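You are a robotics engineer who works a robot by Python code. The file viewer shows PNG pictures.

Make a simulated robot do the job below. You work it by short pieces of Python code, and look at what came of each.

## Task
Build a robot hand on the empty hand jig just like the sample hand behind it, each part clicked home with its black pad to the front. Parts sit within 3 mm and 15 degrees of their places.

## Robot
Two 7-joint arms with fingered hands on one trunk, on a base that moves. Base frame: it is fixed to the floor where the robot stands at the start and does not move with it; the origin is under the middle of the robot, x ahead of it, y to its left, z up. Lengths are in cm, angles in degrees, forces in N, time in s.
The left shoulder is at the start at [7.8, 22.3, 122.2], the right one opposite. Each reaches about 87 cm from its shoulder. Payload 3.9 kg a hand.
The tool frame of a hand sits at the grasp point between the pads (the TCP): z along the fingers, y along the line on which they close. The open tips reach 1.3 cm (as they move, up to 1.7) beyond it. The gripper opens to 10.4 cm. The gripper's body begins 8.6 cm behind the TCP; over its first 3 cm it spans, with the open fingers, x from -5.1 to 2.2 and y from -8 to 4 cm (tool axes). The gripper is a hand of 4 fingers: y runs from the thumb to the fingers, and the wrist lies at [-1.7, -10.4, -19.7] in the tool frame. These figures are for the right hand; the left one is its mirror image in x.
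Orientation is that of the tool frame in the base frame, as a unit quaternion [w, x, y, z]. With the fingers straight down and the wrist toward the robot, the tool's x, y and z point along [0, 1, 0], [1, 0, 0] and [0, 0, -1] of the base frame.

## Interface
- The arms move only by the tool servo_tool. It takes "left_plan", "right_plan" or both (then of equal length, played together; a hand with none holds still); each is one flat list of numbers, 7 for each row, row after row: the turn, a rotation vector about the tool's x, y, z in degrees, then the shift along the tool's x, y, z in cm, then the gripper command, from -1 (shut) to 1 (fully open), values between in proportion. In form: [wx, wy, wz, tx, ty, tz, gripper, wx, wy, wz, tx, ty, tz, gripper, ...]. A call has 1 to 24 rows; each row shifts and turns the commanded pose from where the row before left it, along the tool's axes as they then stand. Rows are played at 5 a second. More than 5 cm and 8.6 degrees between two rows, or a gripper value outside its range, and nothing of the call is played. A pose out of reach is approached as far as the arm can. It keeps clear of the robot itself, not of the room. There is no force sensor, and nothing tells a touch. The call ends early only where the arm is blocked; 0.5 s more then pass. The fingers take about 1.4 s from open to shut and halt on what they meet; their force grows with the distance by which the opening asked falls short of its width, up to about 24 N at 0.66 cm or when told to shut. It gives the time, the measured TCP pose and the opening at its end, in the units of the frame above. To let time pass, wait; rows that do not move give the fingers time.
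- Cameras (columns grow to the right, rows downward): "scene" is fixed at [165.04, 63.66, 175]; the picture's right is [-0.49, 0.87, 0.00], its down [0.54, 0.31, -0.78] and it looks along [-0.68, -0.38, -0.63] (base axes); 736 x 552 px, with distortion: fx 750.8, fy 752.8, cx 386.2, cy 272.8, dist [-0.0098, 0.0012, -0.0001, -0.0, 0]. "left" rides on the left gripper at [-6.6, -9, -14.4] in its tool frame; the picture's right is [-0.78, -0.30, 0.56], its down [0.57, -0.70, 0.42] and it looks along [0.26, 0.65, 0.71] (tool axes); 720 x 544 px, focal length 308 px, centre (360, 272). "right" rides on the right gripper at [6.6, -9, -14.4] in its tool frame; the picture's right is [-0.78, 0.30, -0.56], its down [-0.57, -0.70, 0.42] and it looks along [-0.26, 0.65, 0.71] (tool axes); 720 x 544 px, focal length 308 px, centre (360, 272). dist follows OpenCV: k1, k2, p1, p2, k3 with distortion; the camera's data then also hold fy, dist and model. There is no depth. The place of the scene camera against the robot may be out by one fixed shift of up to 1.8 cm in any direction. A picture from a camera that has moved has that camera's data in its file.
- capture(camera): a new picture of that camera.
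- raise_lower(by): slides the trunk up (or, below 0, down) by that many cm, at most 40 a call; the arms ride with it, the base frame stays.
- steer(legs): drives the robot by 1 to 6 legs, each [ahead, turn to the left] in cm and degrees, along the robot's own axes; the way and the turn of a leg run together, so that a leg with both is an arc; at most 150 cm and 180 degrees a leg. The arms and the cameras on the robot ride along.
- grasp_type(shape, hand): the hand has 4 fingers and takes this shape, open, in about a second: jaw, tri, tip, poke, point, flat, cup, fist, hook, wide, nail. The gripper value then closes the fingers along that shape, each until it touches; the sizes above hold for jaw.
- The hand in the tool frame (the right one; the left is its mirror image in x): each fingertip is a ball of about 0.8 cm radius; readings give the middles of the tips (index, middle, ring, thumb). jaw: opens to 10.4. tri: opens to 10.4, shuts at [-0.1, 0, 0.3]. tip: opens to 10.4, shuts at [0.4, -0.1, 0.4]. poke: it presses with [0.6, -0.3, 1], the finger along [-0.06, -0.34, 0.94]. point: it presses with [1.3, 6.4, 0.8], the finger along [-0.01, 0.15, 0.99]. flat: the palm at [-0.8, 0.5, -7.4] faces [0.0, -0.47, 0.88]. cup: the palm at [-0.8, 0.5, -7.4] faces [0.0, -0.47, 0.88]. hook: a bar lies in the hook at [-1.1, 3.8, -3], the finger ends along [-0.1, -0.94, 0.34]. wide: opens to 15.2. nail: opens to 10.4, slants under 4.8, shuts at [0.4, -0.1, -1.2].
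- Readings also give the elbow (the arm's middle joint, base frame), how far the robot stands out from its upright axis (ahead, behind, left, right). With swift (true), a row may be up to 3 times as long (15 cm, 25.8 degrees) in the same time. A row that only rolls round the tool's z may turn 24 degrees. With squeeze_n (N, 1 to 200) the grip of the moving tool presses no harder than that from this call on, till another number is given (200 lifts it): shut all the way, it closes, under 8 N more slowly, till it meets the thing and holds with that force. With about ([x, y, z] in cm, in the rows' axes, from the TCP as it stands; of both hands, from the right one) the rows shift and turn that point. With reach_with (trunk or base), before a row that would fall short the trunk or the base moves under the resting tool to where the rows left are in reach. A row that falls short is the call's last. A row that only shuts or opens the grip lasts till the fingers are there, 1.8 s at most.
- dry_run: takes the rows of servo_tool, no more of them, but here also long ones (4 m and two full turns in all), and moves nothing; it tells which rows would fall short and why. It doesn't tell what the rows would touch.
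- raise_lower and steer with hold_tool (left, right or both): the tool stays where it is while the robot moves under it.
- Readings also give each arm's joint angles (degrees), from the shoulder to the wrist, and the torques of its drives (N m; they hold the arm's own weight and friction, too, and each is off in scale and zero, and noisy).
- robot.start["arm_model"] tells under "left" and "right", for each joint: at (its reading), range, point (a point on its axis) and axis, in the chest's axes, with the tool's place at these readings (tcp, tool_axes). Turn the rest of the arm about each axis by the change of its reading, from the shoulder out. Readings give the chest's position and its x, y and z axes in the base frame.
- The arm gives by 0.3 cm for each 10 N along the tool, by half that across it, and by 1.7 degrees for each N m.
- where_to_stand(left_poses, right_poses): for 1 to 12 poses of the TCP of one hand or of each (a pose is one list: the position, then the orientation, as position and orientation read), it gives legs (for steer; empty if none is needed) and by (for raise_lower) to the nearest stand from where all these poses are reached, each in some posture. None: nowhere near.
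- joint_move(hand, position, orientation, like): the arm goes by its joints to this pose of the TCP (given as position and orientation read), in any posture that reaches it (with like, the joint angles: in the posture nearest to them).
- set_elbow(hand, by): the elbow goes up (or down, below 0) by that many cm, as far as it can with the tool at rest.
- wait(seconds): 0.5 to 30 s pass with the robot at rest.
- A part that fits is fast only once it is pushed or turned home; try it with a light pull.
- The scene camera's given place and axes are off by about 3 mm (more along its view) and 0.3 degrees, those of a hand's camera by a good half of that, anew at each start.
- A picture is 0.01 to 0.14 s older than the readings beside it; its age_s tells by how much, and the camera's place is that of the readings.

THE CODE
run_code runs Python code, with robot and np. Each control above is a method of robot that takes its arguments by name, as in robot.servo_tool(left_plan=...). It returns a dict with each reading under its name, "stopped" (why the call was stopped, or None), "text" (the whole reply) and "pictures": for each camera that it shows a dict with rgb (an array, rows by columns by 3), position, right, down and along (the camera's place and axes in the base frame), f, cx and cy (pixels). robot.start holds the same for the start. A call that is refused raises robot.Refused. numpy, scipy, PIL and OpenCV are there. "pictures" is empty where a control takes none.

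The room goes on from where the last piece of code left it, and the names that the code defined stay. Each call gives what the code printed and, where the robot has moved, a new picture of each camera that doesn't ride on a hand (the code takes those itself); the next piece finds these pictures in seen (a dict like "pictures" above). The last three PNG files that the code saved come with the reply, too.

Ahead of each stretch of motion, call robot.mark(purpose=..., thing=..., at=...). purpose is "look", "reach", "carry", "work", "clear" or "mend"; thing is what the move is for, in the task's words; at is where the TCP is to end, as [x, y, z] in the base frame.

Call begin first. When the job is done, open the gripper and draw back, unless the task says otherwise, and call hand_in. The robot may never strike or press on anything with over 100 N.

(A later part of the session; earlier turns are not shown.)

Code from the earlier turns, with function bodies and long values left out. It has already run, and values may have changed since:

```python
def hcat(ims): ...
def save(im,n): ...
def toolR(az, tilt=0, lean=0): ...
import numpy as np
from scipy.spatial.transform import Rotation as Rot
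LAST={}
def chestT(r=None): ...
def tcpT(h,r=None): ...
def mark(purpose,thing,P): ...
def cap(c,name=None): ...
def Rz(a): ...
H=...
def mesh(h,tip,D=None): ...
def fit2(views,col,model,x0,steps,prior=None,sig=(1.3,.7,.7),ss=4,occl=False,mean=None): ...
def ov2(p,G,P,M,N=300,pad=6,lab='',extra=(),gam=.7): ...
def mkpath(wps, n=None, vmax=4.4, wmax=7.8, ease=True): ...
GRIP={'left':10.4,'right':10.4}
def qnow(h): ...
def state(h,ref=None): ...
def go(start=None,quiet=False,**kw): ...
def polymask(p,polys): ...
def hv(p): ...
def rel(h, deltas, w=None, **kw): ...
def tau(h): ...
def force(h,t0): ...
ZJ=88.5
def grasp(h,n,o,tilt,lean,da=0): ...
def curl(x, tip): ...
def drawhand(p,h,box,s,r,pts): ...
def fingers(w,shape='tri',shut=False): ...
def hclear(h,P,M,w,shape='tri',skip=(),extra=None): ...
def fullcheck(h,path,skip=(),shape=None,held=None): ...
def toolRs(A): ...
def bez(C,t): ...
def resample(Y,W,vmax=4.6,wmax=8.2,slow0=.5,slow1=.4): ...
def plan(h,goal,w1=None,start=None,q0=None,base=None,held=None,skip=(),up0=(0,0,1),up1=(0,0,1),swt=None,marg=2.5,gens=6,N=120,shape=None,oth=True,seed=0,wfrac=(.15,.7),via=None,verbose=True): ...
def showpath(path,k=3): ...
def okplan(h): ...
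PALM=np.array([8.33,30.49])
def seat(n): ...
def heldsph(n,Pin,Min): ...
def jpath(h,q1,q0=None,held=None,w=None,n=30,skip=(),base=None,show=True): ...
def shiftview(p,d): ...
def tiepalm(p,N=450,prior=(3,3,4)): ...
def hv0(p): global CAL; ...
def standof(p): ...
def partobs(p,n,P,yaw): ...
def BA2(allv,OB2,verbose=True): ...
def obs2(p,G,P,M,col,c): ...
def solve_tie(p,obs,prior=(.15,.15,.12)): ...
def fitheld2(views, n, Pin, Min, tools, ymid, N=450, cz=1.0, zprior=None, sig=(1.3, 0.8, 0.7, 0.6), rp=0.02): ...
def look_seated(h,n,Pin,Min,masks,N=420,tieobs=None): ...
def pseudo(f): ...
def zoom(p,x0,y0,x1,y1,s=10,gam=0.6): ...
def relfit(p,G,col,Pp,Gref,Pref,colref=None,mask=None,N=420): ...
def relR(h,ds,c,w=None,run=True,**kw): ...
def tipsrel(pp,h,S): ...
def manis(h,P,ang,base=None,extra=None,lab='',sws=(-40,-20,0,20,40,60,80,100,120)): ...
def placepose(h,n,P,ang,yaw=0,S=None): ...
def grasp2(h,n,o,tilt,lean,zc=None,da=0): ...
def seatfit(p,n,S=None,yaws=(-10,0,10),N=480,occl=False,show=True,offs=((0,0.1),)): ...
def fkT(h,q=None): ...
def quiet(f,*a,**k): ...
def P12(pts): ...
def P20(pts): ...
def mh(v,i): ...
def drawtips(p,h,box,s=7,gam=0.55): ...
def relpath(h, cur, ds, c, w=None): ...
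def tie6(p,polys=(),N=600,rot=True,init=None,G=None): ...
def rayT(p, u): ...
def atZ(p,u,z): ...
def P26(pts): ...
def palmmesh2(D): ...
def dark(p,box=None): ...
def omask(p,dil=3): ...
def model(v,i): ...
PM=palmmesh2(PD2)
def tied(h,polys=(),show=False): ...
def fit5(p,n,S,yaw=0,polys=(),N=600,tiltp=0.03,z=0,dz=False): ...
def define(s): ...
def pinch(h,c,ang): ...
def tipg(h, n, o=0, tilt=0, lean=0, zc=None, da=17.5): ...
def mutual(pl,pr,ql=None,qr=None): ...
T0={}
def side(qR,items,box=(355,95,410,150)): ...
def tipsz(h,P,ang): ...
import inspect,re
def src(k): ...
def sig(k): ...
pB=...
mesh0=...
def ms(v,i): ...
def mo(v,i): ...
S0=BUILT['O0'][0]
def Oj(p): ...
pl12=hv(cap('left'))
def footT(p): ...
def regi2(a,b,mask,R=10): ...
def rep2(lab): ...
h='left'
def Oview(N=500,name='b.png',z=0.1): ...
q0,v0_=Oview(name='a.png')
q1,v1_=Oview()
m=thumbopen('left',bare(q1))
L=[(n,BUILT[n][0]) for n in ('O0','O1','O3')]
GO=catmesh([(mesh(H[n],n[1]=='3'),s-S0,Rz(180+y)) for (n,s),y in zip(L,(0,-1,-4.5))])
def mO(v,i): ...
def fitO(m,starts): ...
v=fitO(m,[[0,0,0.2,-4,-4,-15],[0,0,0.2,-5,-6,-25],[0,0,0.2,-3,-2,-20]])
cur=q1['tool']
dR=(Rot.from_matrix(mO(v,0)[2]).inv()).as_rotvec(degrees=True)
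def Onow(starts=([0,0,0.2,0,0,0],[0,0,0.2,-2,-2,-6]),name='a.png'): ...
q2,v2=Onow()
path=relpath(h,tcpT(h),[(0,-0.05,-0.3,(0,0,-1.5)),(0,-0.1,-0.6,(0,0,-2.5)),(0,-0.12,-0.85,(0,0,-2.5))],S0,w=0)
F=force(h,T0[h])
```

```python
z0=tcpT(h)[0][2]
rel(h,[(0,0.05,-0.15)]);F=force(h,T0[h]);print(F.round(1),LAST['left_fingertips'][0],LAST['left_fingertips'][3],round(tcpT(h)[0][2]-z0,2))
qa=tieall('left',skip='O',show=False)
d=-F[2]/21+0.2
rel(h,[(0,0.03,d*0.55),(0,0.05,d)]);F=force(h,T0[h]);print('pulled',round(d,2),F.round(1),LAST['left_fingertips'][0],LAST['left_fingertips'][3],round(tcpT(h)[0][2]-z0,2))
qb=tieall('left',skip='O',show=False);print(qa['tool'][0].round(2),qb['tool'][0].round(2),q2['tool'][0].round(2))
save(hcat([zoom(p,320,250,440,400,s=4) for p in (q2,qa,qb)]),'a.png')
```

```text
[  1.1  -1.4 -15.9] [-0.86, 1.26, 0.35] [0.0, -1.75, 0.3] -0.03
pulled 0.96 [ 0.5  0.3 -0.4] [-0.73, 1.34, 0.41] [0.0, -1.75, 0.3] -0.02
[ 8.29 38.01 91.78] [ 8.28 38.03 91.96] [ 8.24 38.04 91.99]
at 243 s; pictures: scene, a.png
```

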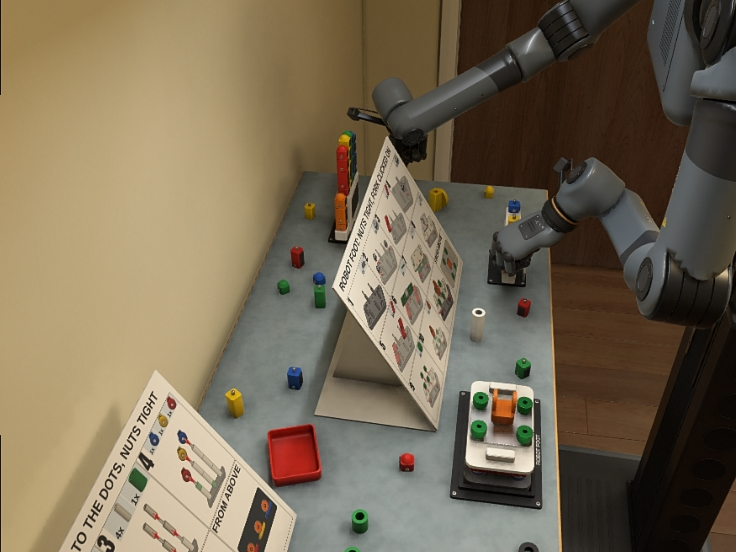

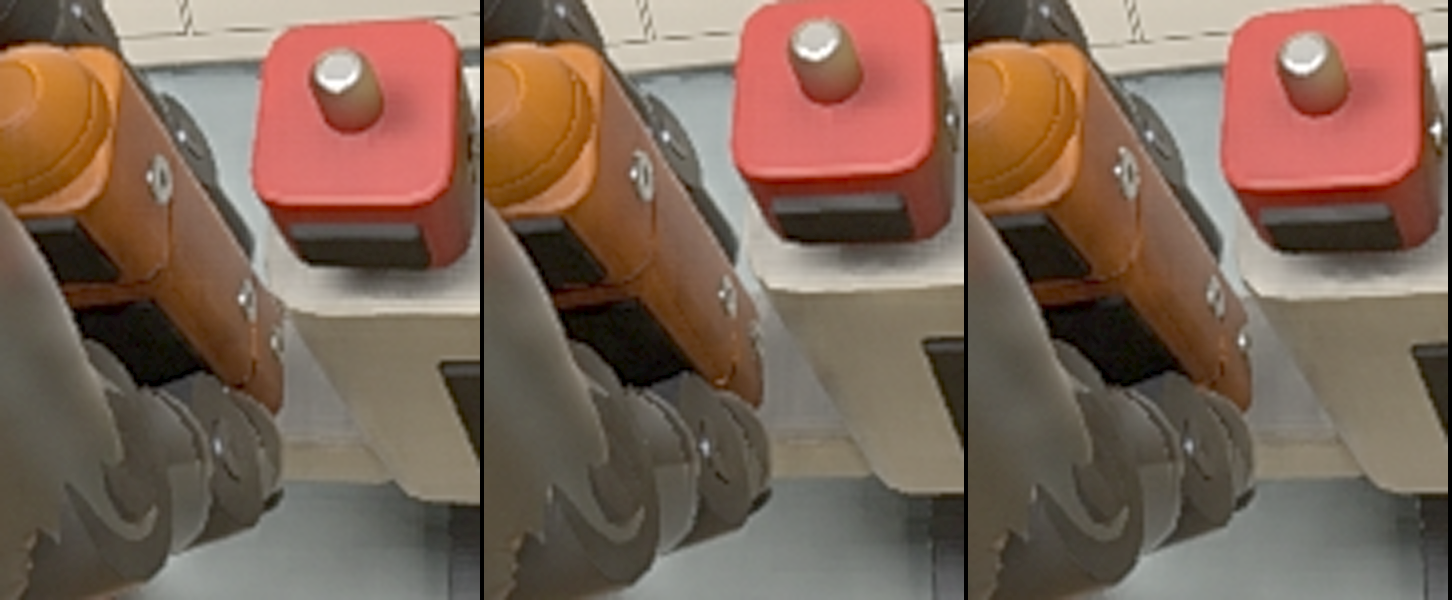

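```python
rel(h,[(0,0,0.25)]);F=force(h,T0[h]);print(F.round(1),LAST['left_fingertips'][0],LAST['left_fingertips'][3],round(tcpT(h)[0][2]-z0,2))
qc=tieall('left',skip='O',show=False);print(qc['tool'][0].round(2))
save(hcat([zoom(p,320,250,440,400,s=4) for p in (qa,qb,qc)]),'a.png')
```

```text
[-0.2 -0.3  0. ] [-0.73, 1.34, 0.41] [0.07, -1.86, 0.29] 0.44
[ 8.3  38.01 92.32]
at 243 s; pictures: scene, a.png
```

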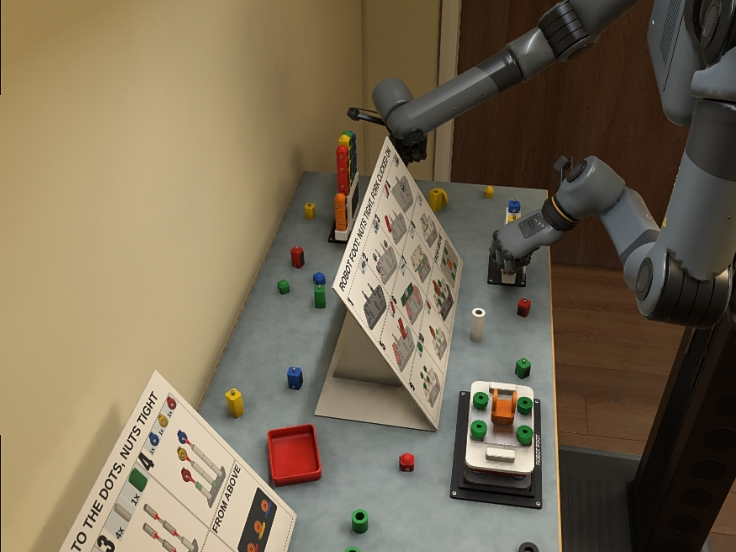

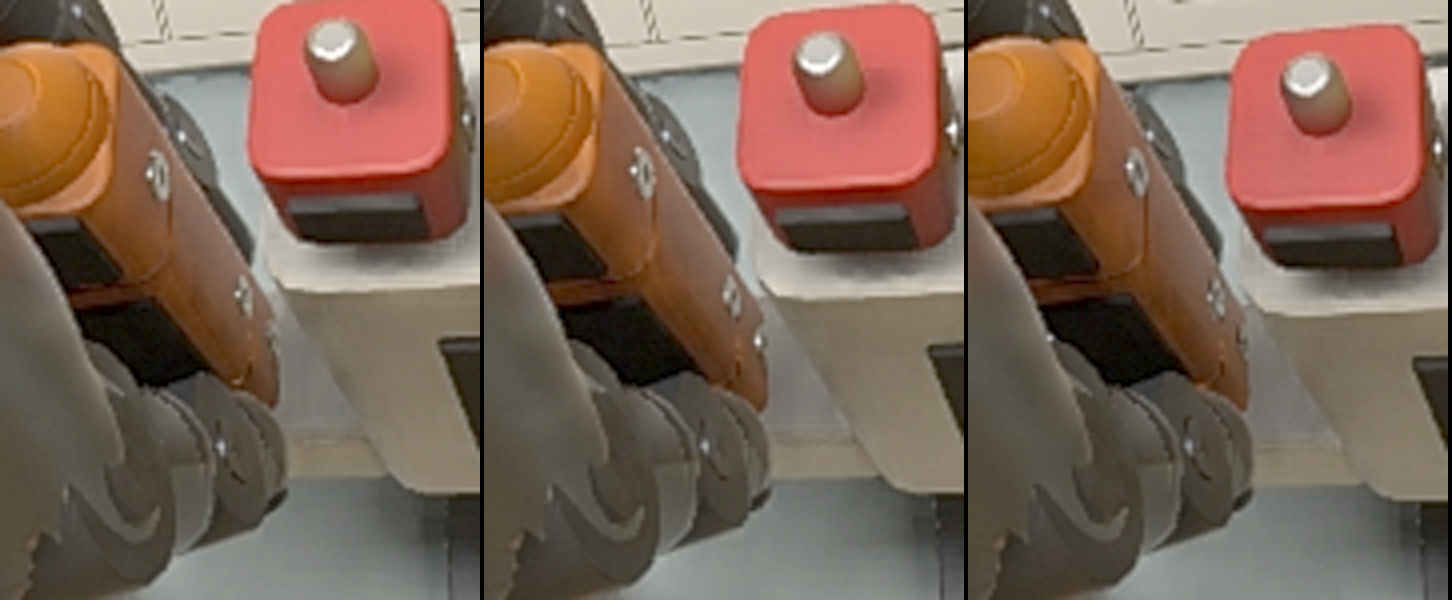

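```python
V=PM['V']+0;print(ZJ,np.unique(V[:,2].round(2)));Vw=np.r_[PALM,ZJ]+V@Rz(180).T;k=Vw[:,1]>PALM[1]+5.3;print(Vw[k].min(0)-np.r_[S0],Vw[k].max(0)-np.r_[S0])
def localtie(p,org,c,R=3.2,dz0=0):
    # shift of the palm model that best fits round the thumb's shelf
    S=org+np.r_[0,7.14,90.65-ZJ];m=addocc(dict(bare(p),occ=(~patch(p,S+[0,0,-1],R)).astype(float)),[(GO,S+[0,0,0.15],Rz(0))],3)
    if 'occ' in p: m['occ']=np.maximum(m['occ'],p['occ'])
    d,e1,e2=basis(p,S);v,cst=fit2([m],None,lambda v,i:(PM,org+v[0]*e1+v[1]*e2,Rz(180)),np.zeros(2),[0.04]*2,prior=(1,1),sig=(2,1.2,0.7),ss=4)
    sh=v[0]*e1+v[1]*e2;m2=dict(bare(p),occ=np.maximum((~patch(p,S+[0,0,1],2.6)).astype(float),p.get('occ',0)))
    u,cst=fit2([m2],'O',lambda u,i:(GO,S+sh+[0,0,u[0]]+u[1]*e1,Rot.from_rotvec([u[3],u[4],0],degrees=True).as_matrix()@Rz(u[2])),[0.1,0,0,0,0],[0.04,0.04,1,0.4,0.4],prior=(0.5,3,0.01,0.2,0.2),sig=(2,1.2,0.7),ss=4)
    print(c,'shelf shift',v.round(2),'knuckle height, side, yaw, lean',u.round(2))
    G2=(GO,S+sh+[0,0,u[0]]+u[1]*e1,Rot.from_rotvec([u[3],u[4],0],degrees=True).as_matrix()@Rz(u[2]),(0,255,255))
    Gs=catmesh([(mesh0(1.6,False),np.array([0,0,-1.]),Rz(180))])
    return ov2(p,Gs,S+sh,np.eye(3),N=450,pad=16,gam=0.8,extra=[(PM,org+sh,Rz(180),(255,0,255)),G2])
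org=np.r_[PALM,ZJ];ts=[localtie(bare(tieall('left',p=pl12,show=False)),org,'ours side'),localtie(thumbopen('left',bare(q0)),org,'ours front'),localtie(bare(pB),np.array([40.8,21.9,ZJ]),'sample')]
save(hcat(ts),'a.png')
```

```text
88.5 [0.   1.92 2.02 6.55 7.95 8.54 8.64]
[-1.15  1.01 -2.15] [ 1.13  1.26 -0.23]
ours side shelf shift [-0.04 -0.44] knuckle height, side, yaw, lean [-0.62 -0.01  1.75  0.88 -0.26]
ours front shelf shift [-0.02 -0.  ] knuckle height, side, yaw, lean [ 0.18  0.04 -0.72 -0.25 -0.34]
sample shelf shift [-0.05 -0.02] knuckle height, side, yaw, lean [ 0.03  0.03  0.67 -0.76 -1.52]
at 243 s; pictures: a.png
```

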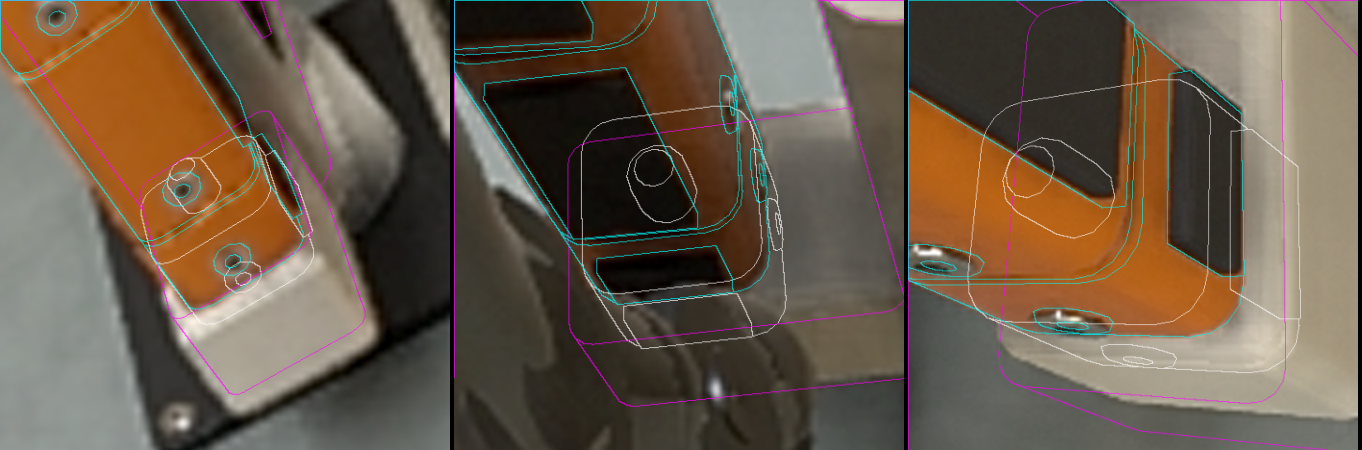

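```python
mark('mend',label('O0'),tcpT(h)[0]+[0,0,0.6])
rel(h,[(0,0,0.8),(0,0,2.2),(0,0,3.3),(0,0,2.6),(0,0,1.3),(0,0,0.65)])
qd=tieall('left',skip='O');
Pq,Mq=qb['tool'];f=Mq.T@(S0+[0,0,0.14]-Pq)
for p in (qc,qd): P,M=p['tool'];print('foot',(P+M@f-S0).round(2),'turn',Rot.from_matrix(M@Mq.T).as_rotvec(degrees=True).round(1))
print(LAST['left_fingertips'][0],LAST['left_fingertips'][3],[regi(qb,qd,patch(qb,S0+[0,-0.9,z],0.7)).round(1) for z in (0.8,2.3,6.0)])
qd_,vd=Onow(starts=([0,0,1.2,0,0,2],[0,0,1.2,2,-2,4]))
```

```text
tie [-0.01  0.21 -0.08] [-0.1 -0.  -0. ] sd [0.03 0.01 0.04] {'jfl': [0.0, -0.0], 'jfr': [0.0, 0.0], 'R0': [-0.1, -0.0], 'Y0': [-0.1, -0.1], 'B0': [-0.1, 0.1], 'palm': [0.2, 0.0]} tool [ 8.29 38.04 93.07]
foot [ 0.03 -0.02  0.5 ] turn [ 0.2 -0.2  0.2]
foot [0.02 0.01 1.24] turn [ 0.1 -0.1  0.2]
[-0.73, 1.34, 0.41] [0.02, -1.86, 0.3] [array([0.3, 1.5]), array([0.3, 0.3]), array([ 2.2, -0.3])]
tie [ 0.    0.21 -0.07] [-0.2  0.1 -0.2] sd [0.03 0.01 0.04] {'jfl': [-0.2, -0.1], 'jfr': [0.3, 0.1], 'R0': [0.0, 0.1], 'Y0': [-0.0, -0.1], 'B0': [-0.1, 0.1], 'palm': [0.0, -0.0]} tool [ 8.32 38.03 93.07]
[(171, [0.26, 0.14, 0.01, -0.39, 4.74, 6.84]), (197, [0.04, -0.07, 1.43, 1.26, 1.31, 9.19])]
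[[ 1.51  0.19  2.12]
 [-1.72 -0.41  2.26]]
at 245 s; pictures: scene, a.png
```

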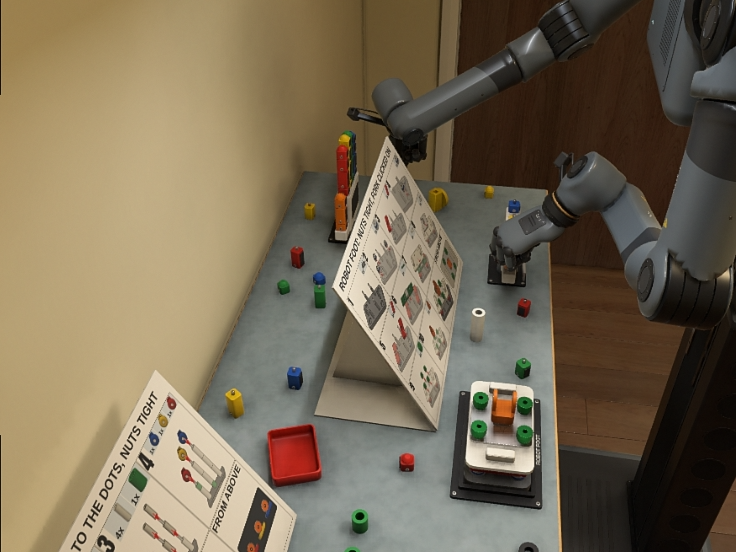

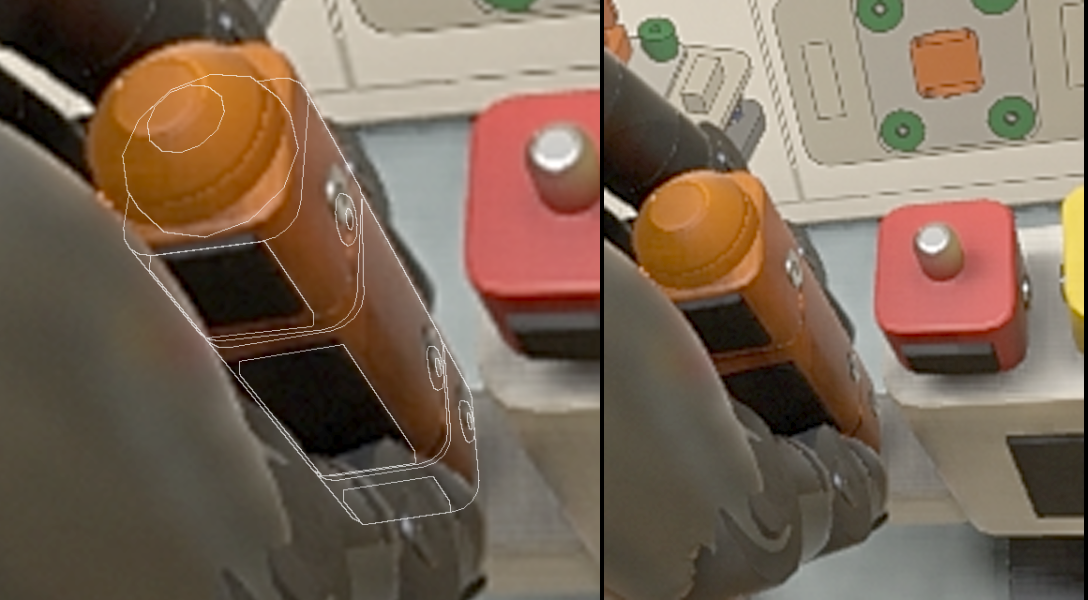

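```python
cur=qd['tool'];foot=cur[0]+cur[1]@f;T0[h]=tau(h);mark('work',label('O0'),cur[0]-[0,0,1.2])
path=relpath(h,cur,[(-0.02,0,-0.2,(0,0,-4.)),(-0.02,0,-0.5,(0,0,-5.)),(-0.02,0,-0.8,(0,0,-5.)),(-0.02,0,-1.15,(0,0,-5.))],foot,w=0)
go(start={h:cur},quiet=True,left=path);F=force(h,T0[h]);qe=tieall('left',skip='O',show=False);P,M=qe['tool'];print(F.round(1),'foot',(P+M@f-S0).round(2))
if (P+M@f-S0)[2]<0.35:
    for d in (0.55,0.3,0.2):
        rel(h,[(0,0,-d*0.5),(0,0,-d)] if d>0.4 else [(0,0,-d)]);F=force(h,T0[h]);qf=tieall('left',skip='O',show=False);P,M=qf['tool']
        print(F.round(1),'foot',(P+M@f-S0).round(2),LAST['left_fingertips'][0],LAST['left_fingertips'][3],[regi(qe,qf,patch(qe,S0+[0,-0.9,z],0.7)).round(1) for z in (2.3,6.0)])
        if F[2]<-17.5: break
    save(hcat([zoom(p,320,250,440,400,s=4) for p in (qe,qf)]),'a.png')
```

```text
[ 1.9 -0.4 -5. ] foot [0.01 0.   0.1 ]
[  2.5  -2.4 -14.8] foot [ 0.02 -0.03 -0.  ] [-0.78, 1.21, 0.42] [-0.1, -1.81, 0.25] [array([-0.6, -0.2]), array([-0.7, -1.3])]
[  1.2  -0.1 -17.6] foot [ 0.08 -0.1  -0.16] [-0.83, 1.18, 0.29] [0.2, -1.82, 0.29] [array([-0.8,  2.2]), array([-3.3, -0.9])]
at 247 s; pictures: scene, a.png
```

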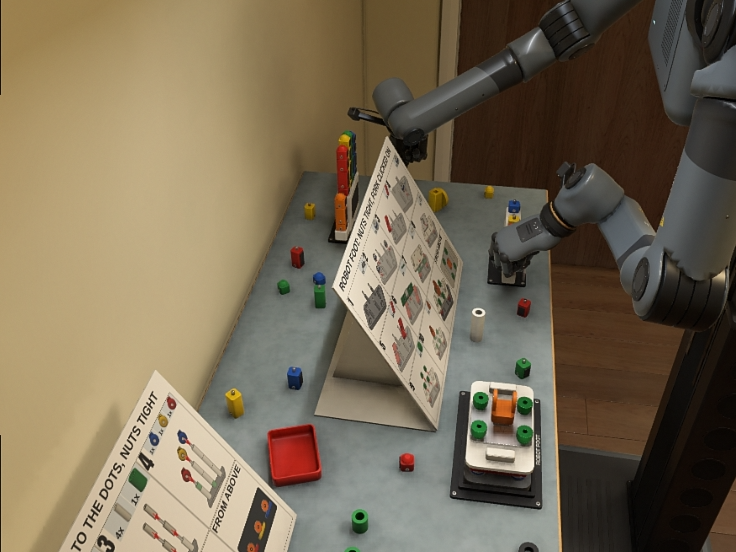

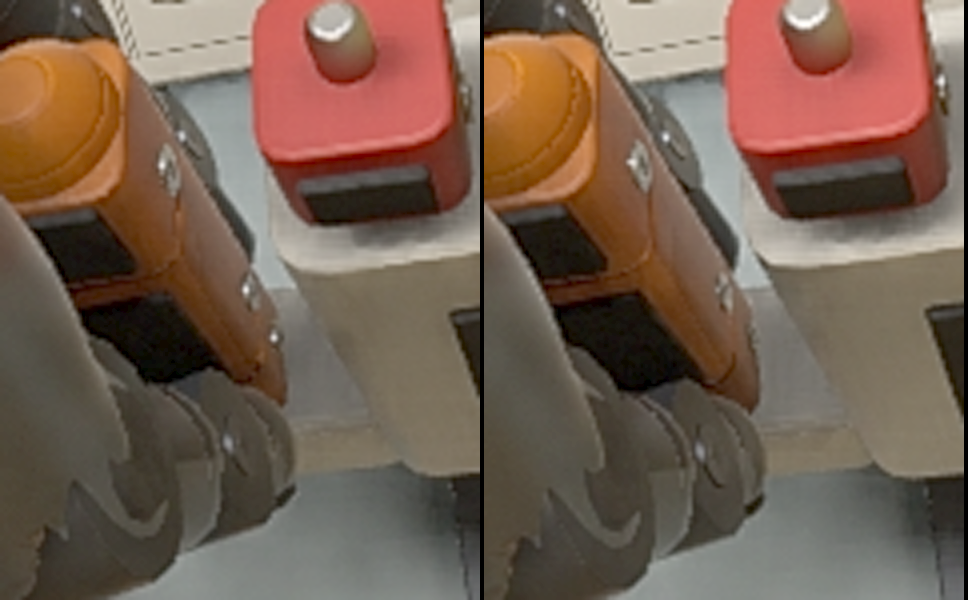

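```python
for d in (0.92,0.22):
    rel(h,[(0,0,d*0.55),(0,0,d)] if d>0.4 else [(0,0,d)]);F=force(h,T0[h]);qg=tieall('left',skip='O',show=False);P,M=qg['tool']
    print(F.round(1),'foot',(P+M@f-S0).round(2),LAST['left_fingertips'][0],LAST['left_fingertips'][3])
    if F[2]>2.5: break
save(hcat([zoom(p,320,250,440,400,s=4) for p in (qe,qf,qg)]),'a.png')
```

```text
[ 1.4  2.5 -3.1] foot [ 0.1  -0.14 -0.03] [-0.83, 1.03, 0.34] [0.5, -1.61, 0.26]
[0.5 3.2 0.6] foot [ 0.05 -0.07  0.16] [-0.84, 1.16, 0.26] [0.39, -1.71, 0.21]
at 249 s; pictures: scene, a.png
```

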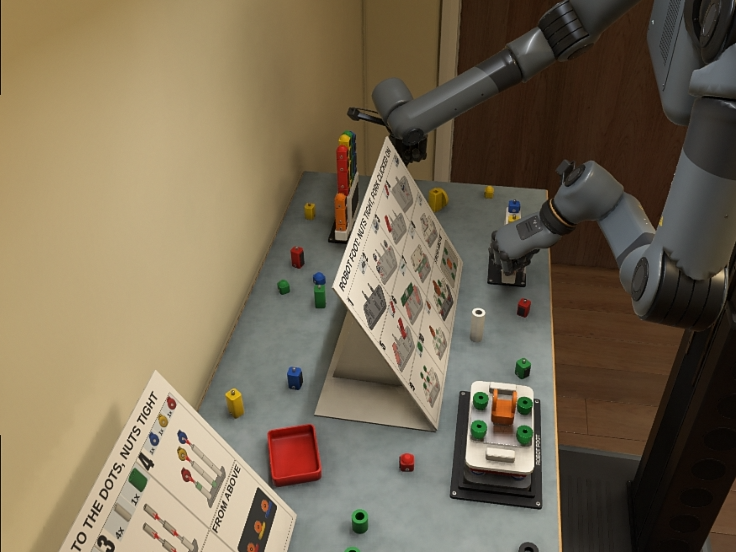

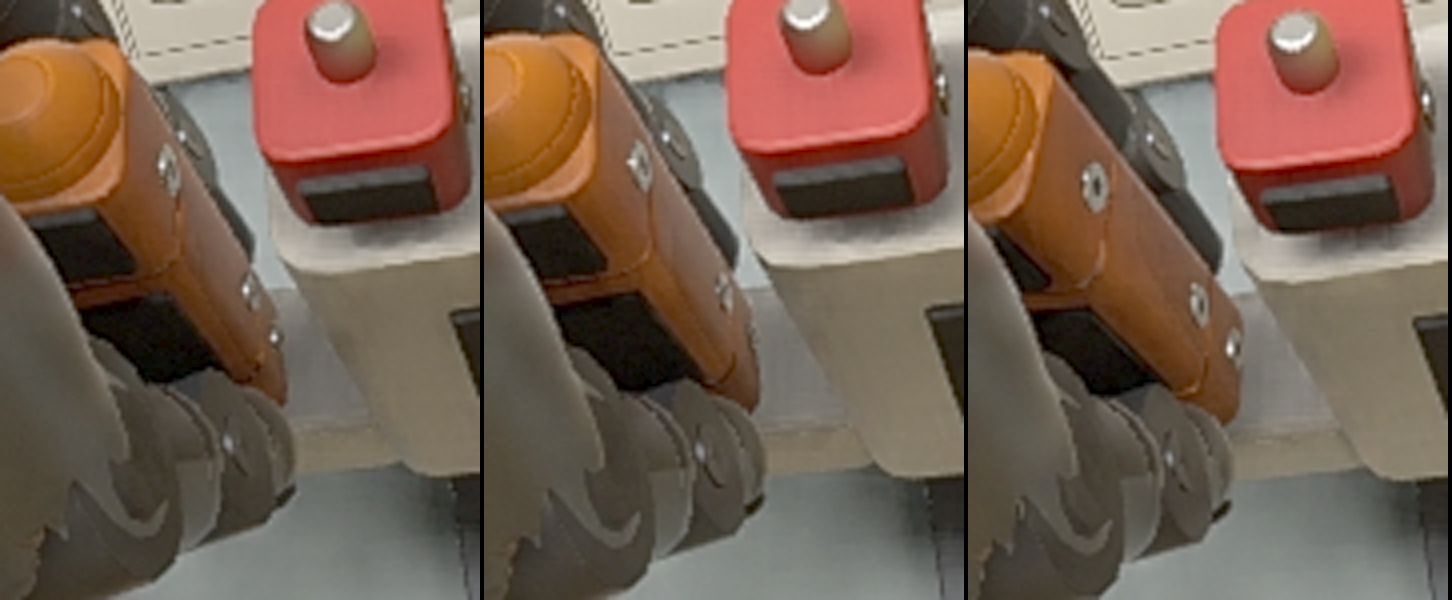

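```python
def Omask(q):
    m=thumbopen('left',bare(q));m['occ']=np.maximum(m['occ'],polymask(bare(q),hm('left'))['occ'] if GRIP['left']<2 else 0);return m
m=Omask(qg);v=fitO(m,[[0,0,0.25,-5,0,-8],[0,0,0.25,-5,-2,-14],[0,0,0.25,-3,2,-10],[0,0,0.25,-7,0,-4]])
save(hcat([ov2(m,*mO(v,0),N=600,pad=14,gam=0.65),zoom(qg,300,200,460,400,s=3)]),'a.png');print((tipsT(h,qg['tool'])[[0,3]]-S0).round(2))
```

```text
[(119, [-0.08, -0.07, 0.42, -2.25, 0.35, -4.4]), (136, [0.03, -0.0, 0.37, -1.94, -0.11, -6.02])]
[[ 1.39 -0.12  1.22]
 [-1.72  0.09  1.15]]
at 249 s; pictures: a.png
```

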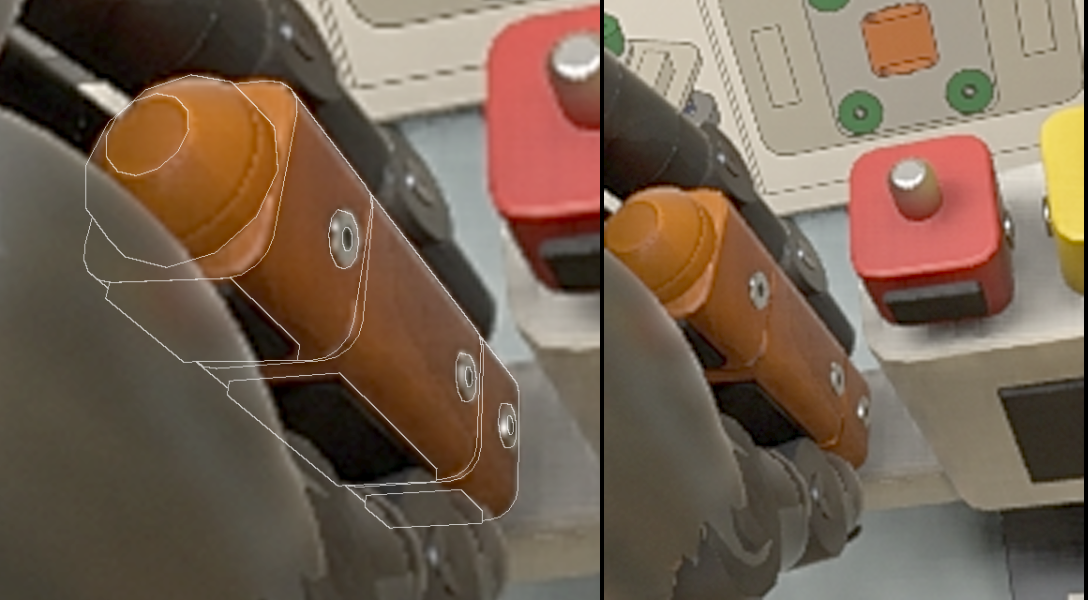

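```python
cur=qg['tool'];P,M=cur;footp=S0+[0,0,0.2];f=M.T@(footp-P);R1=(2.2,-0.3,6.0)
mark('mend',label('O0'),P+[0,0,0.9])
path=relpath(h,cur,[(0,0.03,0.6,(1.1,0,3.)),(0,0.05,2.0,R1),(0,0.05,3.2,R1),(0,0.05,2.6,R1),(0,0.05,1.5,R1),(0,0.05,0.85,R1)],footp,w=0)
go(start={h:cur},quiet=True,left=path)
qd=tieall('left',skip='O');P,M=qd['tool'];print('foot',(P+M@f-S0).round(2),LAST['left_fingertips'][0],LAST['left_fingertips'][3])
m=Omask(qd);v=fitO(m,[[0,0,1.25,0,0,2],[0,0,1.25,2,0,6],[0,0,1.25,-1,1,-2]])
print([regi(qg,qd,patch(qg,S0+[0,-0.9,z],0.6)).round(1) for z in (0.9,2.5,6.0)])
save(hcat([ov2(m,*mO(v,0),N=600,pad=14,gam=0.65),zoom(qd,300,200,460,400,s=3)]),'a.png')
```

```text
tie [-0.04  0.16 -0.04] [-0.3 -0.1 -0. ] sd [0.03 0.01 0.04] {'jfl': [-0.4, -0.1], 'jfr': [0.5, -0.1], 'R0': [-0.1, -0.0], 'Y0': [0.0, -0.0], 'B0': [-0.2, 0.2], 'palm': [0.2, -0.1]} tool [ 8.31 38.06 92.85]
foot [-0.01  0.13  1.06] [-0.83, 1.2, 0.37] [0.19, -1.76, 0.29]
[(182, [0.0, 0.09, 1.37, 4.05, -0.0, 6.52]), (183, [-0.02, 0.09, 1.32, 3.84, 0.42, 6.22])]
[array([0.8, 4.3]), array([ 0.1, -0.8]), array([ 4.6, -2.4])]
at 250 s; pictures: scene, a.png
```

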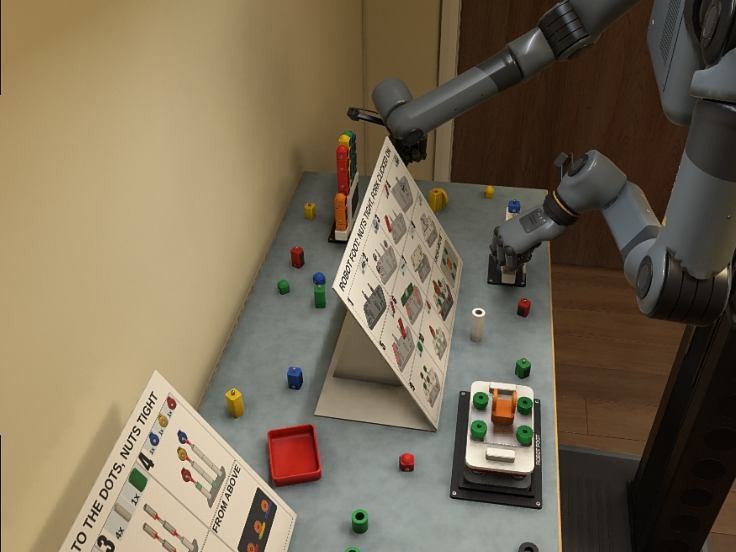

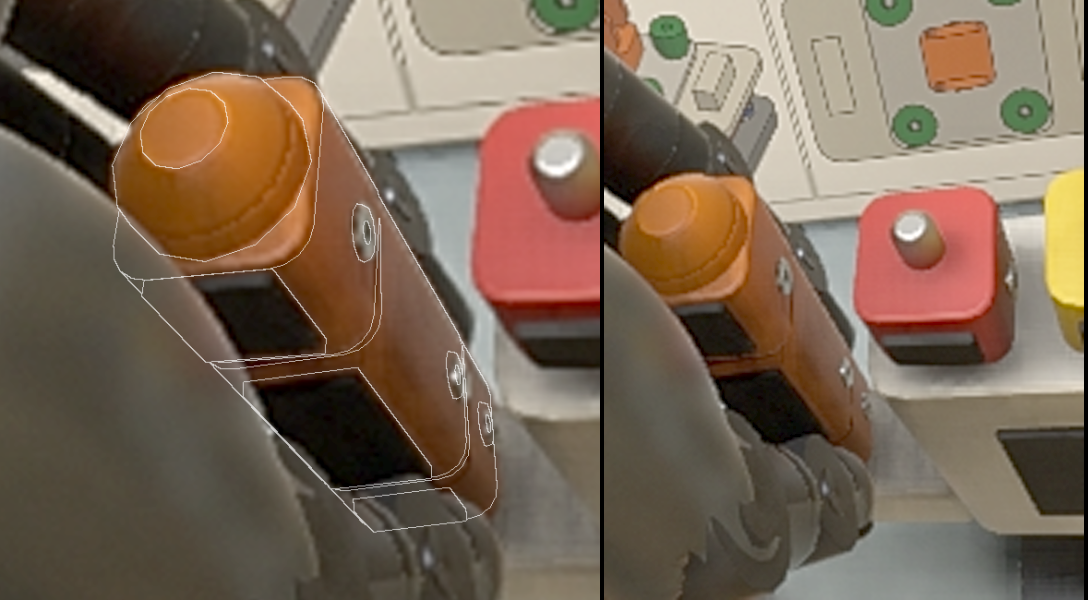

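```python
cur=qd['tool'];P,M=cur;footp=S0+[0,0.12,1.08];f=M.T@(footp-P)
path=relpath(h,cur,[(0,-0.07,-0.1,(-2.2,0,-2.7)),(0,-0.12,-0.22,(-4.0,0,-5.0))],footp,w=0)
go(start={h:cur},quiet=True,left=path)
qd=tieall('left',skip='O');P,M=qd['tool'];print('foot',(P+M@f-S0).round(2),LAST['left_fingertips'][0],LAST['left_fingertips'][3])
m=Omask(qd);v=fitO(m,[[0,0,1.1,0,0,2],[0,0,1.1,2,0,5],[0,0,1.1,-1,1,-2]])
save(hcat([ov2(m,*mO(v,0),N=600,pad=14,gam=0.65),zoom(qd,300,200,460,400,s=3)]),'a.png')
```

```text
tie [ 0.04  0.17 -0.01] [-0.2 -0.2  0.1] sd [0.03 0.01 0.04] {'jfl': [0.0, -0.1], 'jfr': [-0.0, -0.0], 'R0': [-0.1, 0.1], 'Y0': [-0.2, -0.0], 'B0': [0.0, 0.1], 'palm': [0.3, -0.1]} tool [ 8.25 38.01 92.69]
foot [-0.09 -0.01  0.94] [-0.83, 1.2, 0.37] [-0.14, -1.76, 0.28]
[(231, [0.02, -0.1, 1.16, -0.93, 0.7, 7.41]), (236, [0.01, -0.1, 1.17, -0.94, 0.78, 7.32])]
at 251 s; pictures: scene, a.png
```

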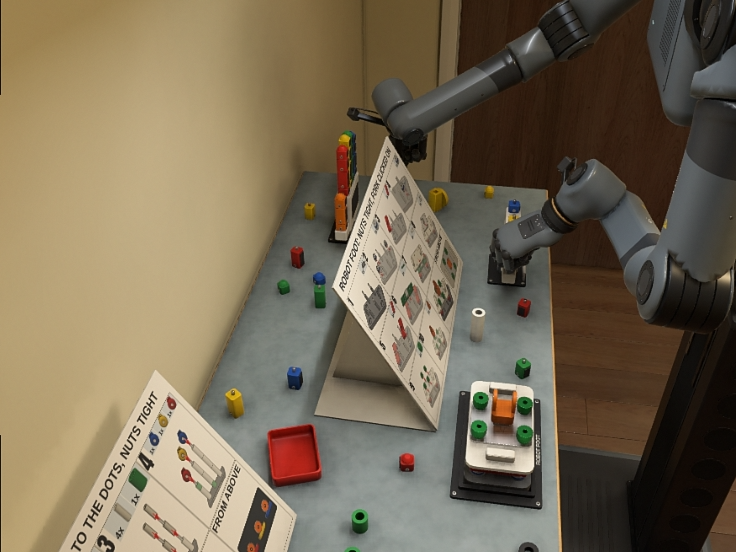

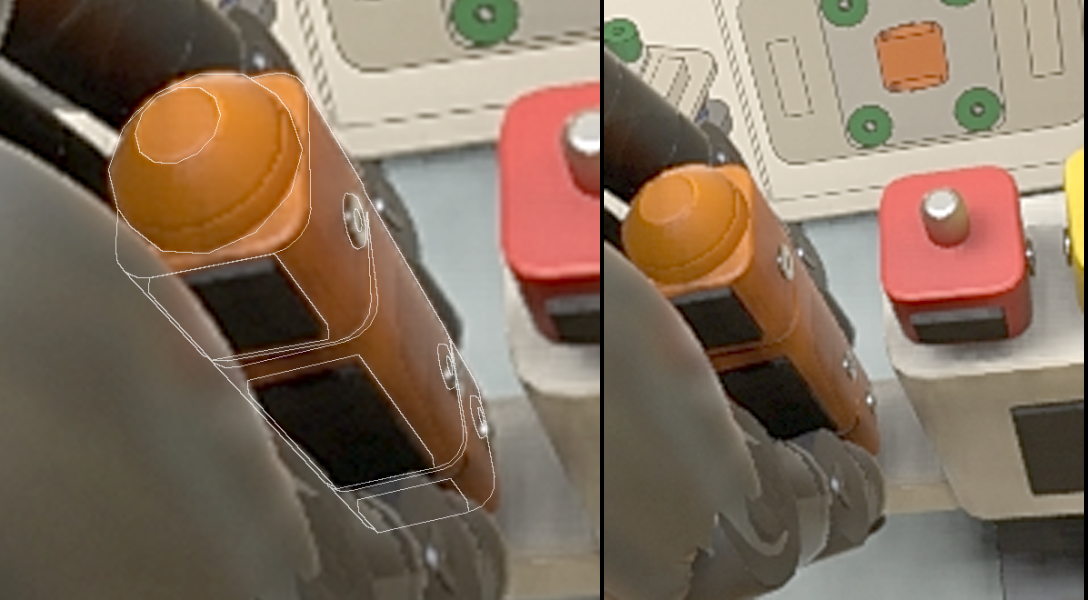

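```python
cur=qd['tool'];P,M=cur;footp=S0+[0,-0.04,0.94];f=M.T@(footp-P);T0[h]=tau(h);Rr=(0.7,-0.5,-5.0)
path=relpath(h,cur,[(0,0.04,-0.1,Rr),(0,0.04,-0.35,Rr),(0,0.04,-0.6,Rr),(0,0.04,-0.8,Rr)],footp,w=0)
go(start={h:cur},quiet=True,left=path);F=force(h,T0[h]);qe=tieall('left',skip='O',show=False);P,M=qe['tool'];print(F.round(1),'foot',(P+M@f-S0).round(2))
if (P+M@f-S0)[2]<0.35:
    mark('clear',label('O0'),P);rel(h,[(0,0,0,3.2)])
    qh=tieall('left',skip='O',show=False);m=Omask(qh);v=fitO(m,[[0,0,0.3,0,0,2],[0,0,0.3,1,1,6],[0,0,0.3,-1,-1,-3]])
    save(hcat([ov2(m,*mO(v,0),N=600,pad=14,gam=0.65),zoom(qh,300,200,460,400,s=3)]),'a.png')
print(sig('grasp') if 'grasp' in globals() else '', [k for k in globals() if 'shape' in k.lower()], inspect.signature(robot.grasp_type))
```

```text
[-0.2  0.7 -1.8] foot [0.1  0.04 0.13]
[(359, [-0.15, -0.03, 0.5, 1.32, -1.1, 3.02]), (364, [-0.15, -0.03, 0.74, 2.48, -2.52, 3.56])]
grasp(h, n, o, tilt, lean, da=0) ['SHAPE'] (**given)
at 254 s; pictures: scene, a.png
```

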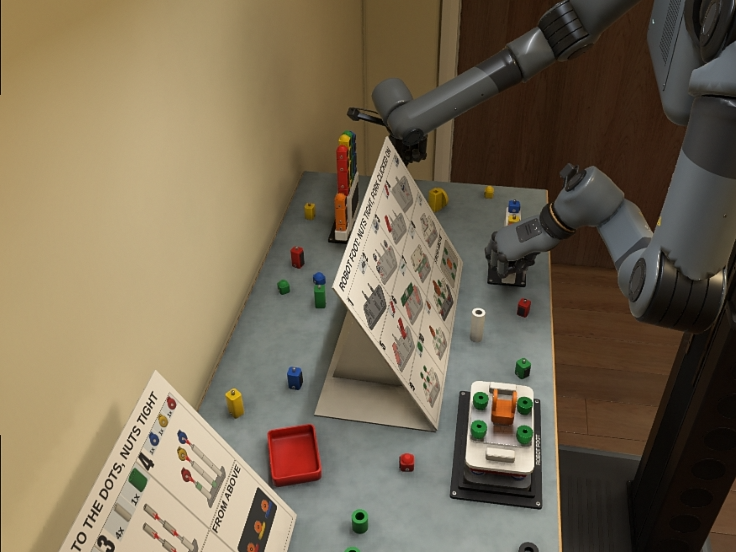

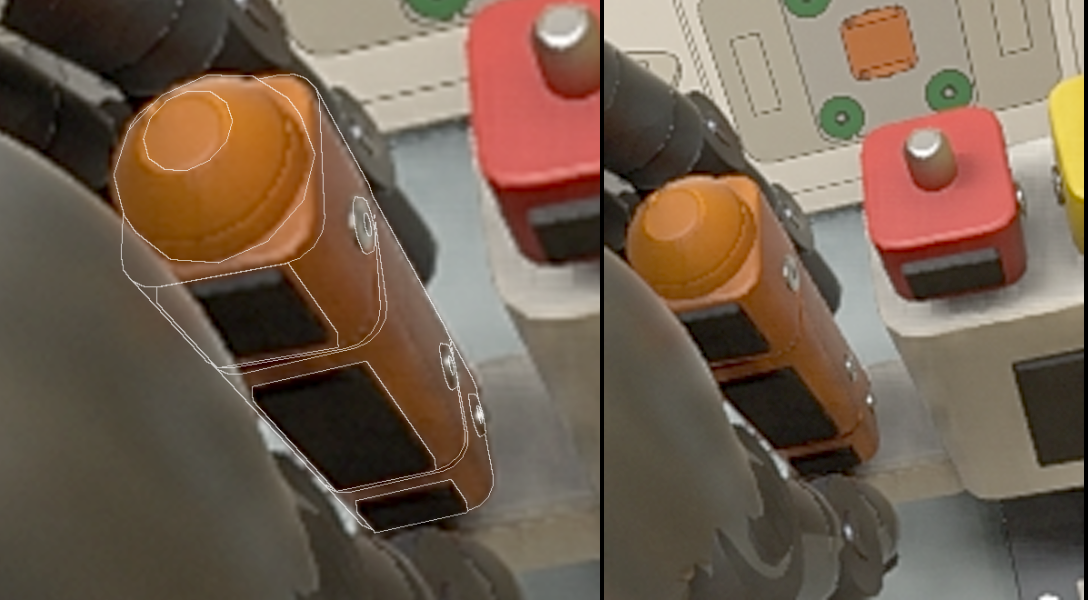

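```python
s=state(h,20);dome=BUILT['O3'][0]+[0,0,H['O3']+0.73+0.15];aP=np.array([20,0,0.]);MP=toolR(*aP);tipP=np.array([-0.6,-0.3,1.0])
hov=dome+[0,0,2.6]-MP@tipP
path=mkpath([s,(s[0]+[0,0.3,4.5],s[1],3.2),(s[0]+[0,0.2,8.3],(s[1]+aP)/2,3.2),(hov,aP,3.2)],n=7)
print(s,rowclr(h,path,skip=('O0',),key=None));simcheck(h,qnow(h),path,chestT(),(*tcpT(h),3.2))
mark('mend',label('O0'),hov);go(left=path)
define('''
def shape(h,s):
    r=upd(robot.grasp_type(shape=s,hand=h));SHAPE[h]=s;print(s,LAST[h+'_gripper_width'],LAST[h+'_fingertips'],r['stopped']);return r
''')
shape(h,'poke');GRIP[h]=10.4
p=hv(cap(h));save(p['rgb'],'a.png')
```

```text
(array([ 8.21, 37.85, 91.96]), array([ 16.09,   3.73, -15.99]), 3.2) [0.1, 0.1, 0.1, 0.6, 1.6, 2.5, 3.0]
 left 7 rows err 0.01 comfort 9.0 end [  10.   20.  -85.  114.  -25. -106.  104.] sw 17.0 arm {'built': 1.2} hand {'built': 0.09} held 
left P[  8.53  38.63 102.23] ang[20.   0.1 -0.1] w3.21 sw18 q[  10.   20.  -84.  115.  -24. -106.  104.] zc146.0 {} err[0.12 0.34 0.  ] [-0.1  0.1  0. ]
poke 0.0 [[-0.73, 0.56, 0.47], [1.08, -0.3, -4.13], [3.01, -0.63, -4.82], [-1.29, -0.02, -3.51]] None
at 258 s; pictures: scene, a.png
```

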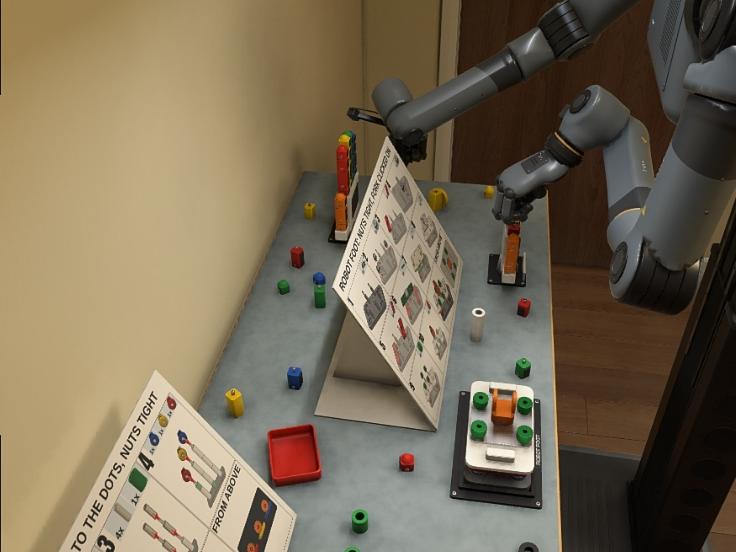

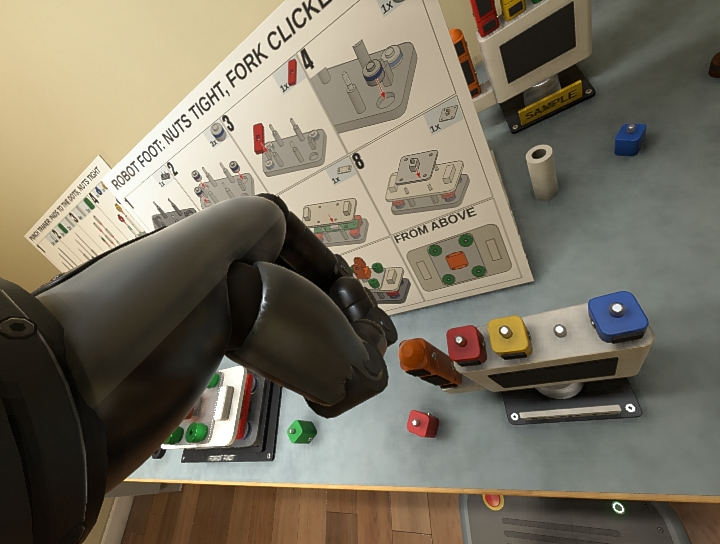

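```python
def Otop(name='a.png'):
    q=tieall('left',skip='O',show=False);m=sphmask(bare(q),tipsT(h,q['tool'])[[0,3]],np.array([1.0,1.7]));m['occ']=np.maximum(m['occ'],polymask(bare(q),hm('left'))['occ'])
    res=[]
    for x0 in ([0,0,0.2,0,0,2],[0,0,0.2,1,-1,-2]):
        v,c=fit2([m],'O',mO,x0,[0.04]*3+[.4,.4,1.],prior=(25,25,8,0.05,0.05,0.003),sig=(3,2,1.3,0.8),ss=4,mean=np.array([0,0,0.2,0,0,0.]));res.append((c,v))
    v=min(res,key=lambda r:r[0])[1];_,P_,M_=mO(v,0);top=P_+M_@[0,0,7.83]
    print('thumb',v.round(2),'top',(top-S0).round(2),'finger',(tipsT(h,q['tool'])[0]-S0).round(2),LAST['left_fingertips'][0])
    if name: save(hcat([ov2(m,*mO(v,0),N=550,pad=14,gam=0.65),zoom(q,340,280,500,440,s=3)]),name)
    return q,top,v
q,top,v=Otop(None);ft=tipsT(h,q['tool'])[0];d=top+[0,0,1.6]-ft;print(d.round(2))
mark('work',label('O3'),tcpT(h)[0]+d-[0,0,0.9])
rel(h,[(d[0]*0.7,d[1]*0.7,d[2]*0.5,0),(d[0],d[1],d[2],0)])
qi,top,vi=Otop()
```

```text
thumb [-0.04  0.03  0.23  0.45 -0.28  1.59] top [-0.08 -0.04  8.06] finger [ 0.91  0.54 11.17] [-0.73, 0.56, 0.47]
[-0.99 -0.57 -1.51]
thumb [-0.04  0.04  0.22  0.54 -0.4   2.19] top [-0.1  -0.04  8.05] finger [-0.73 -0.29  9.82] [-0.73, -0.07, 0.29]
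at 258 s; pictures: scene, a.png
```

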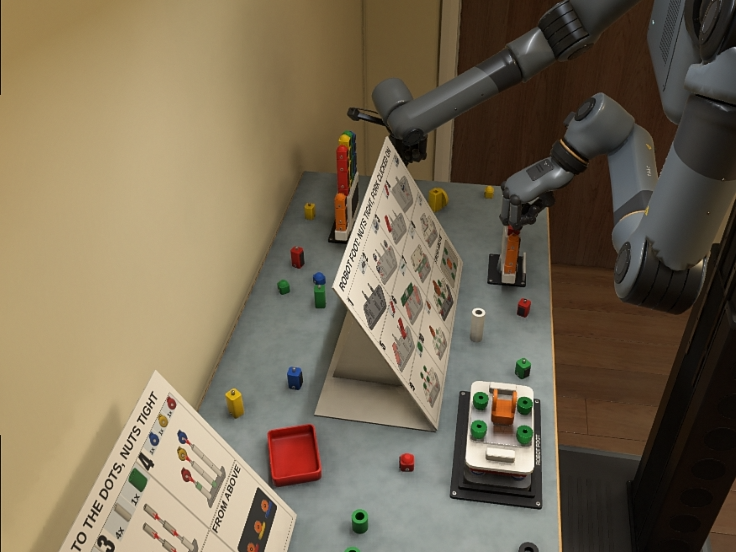

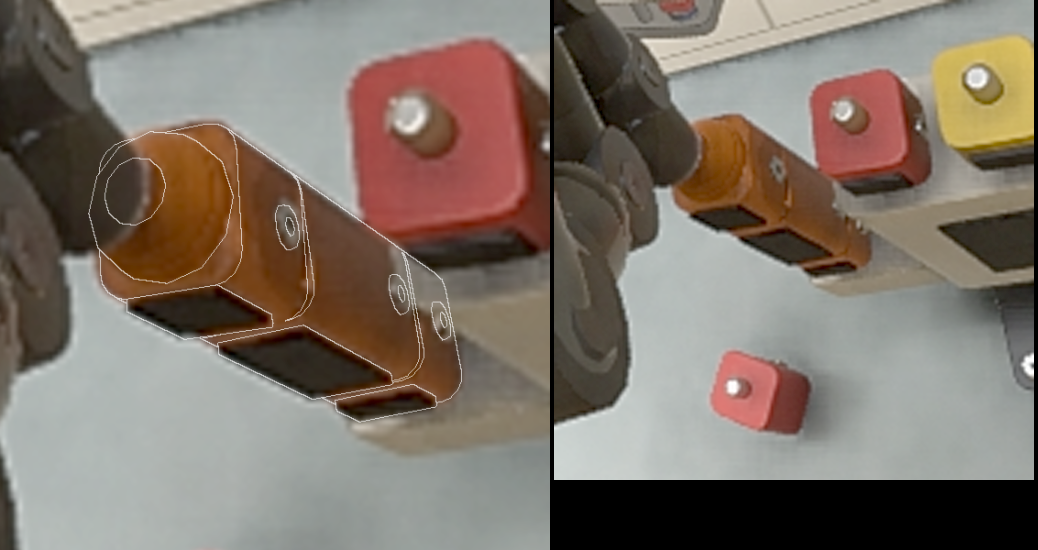

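```python
T0[h]=tau(h)
rel(h,[(0.5,0.2,-0.2),(0.68,0.27,-0.6),(0.68,0.27,-1.05),(0.68,0.27,-1.5)]);print(force(h,T0[h]).round(1))
qj,top,vj=Otop()
```

```text
[-0.5 -0.3 -6.5]
thumb [-0.03  0.    0.11  0.9  -1.24  2.11] top [-0.2  -0.12  7.94] finger [0.11 0.05 8.56] [-0.66, -0.08, 0.29]
at 260 s; pictures: scene, a.png
```

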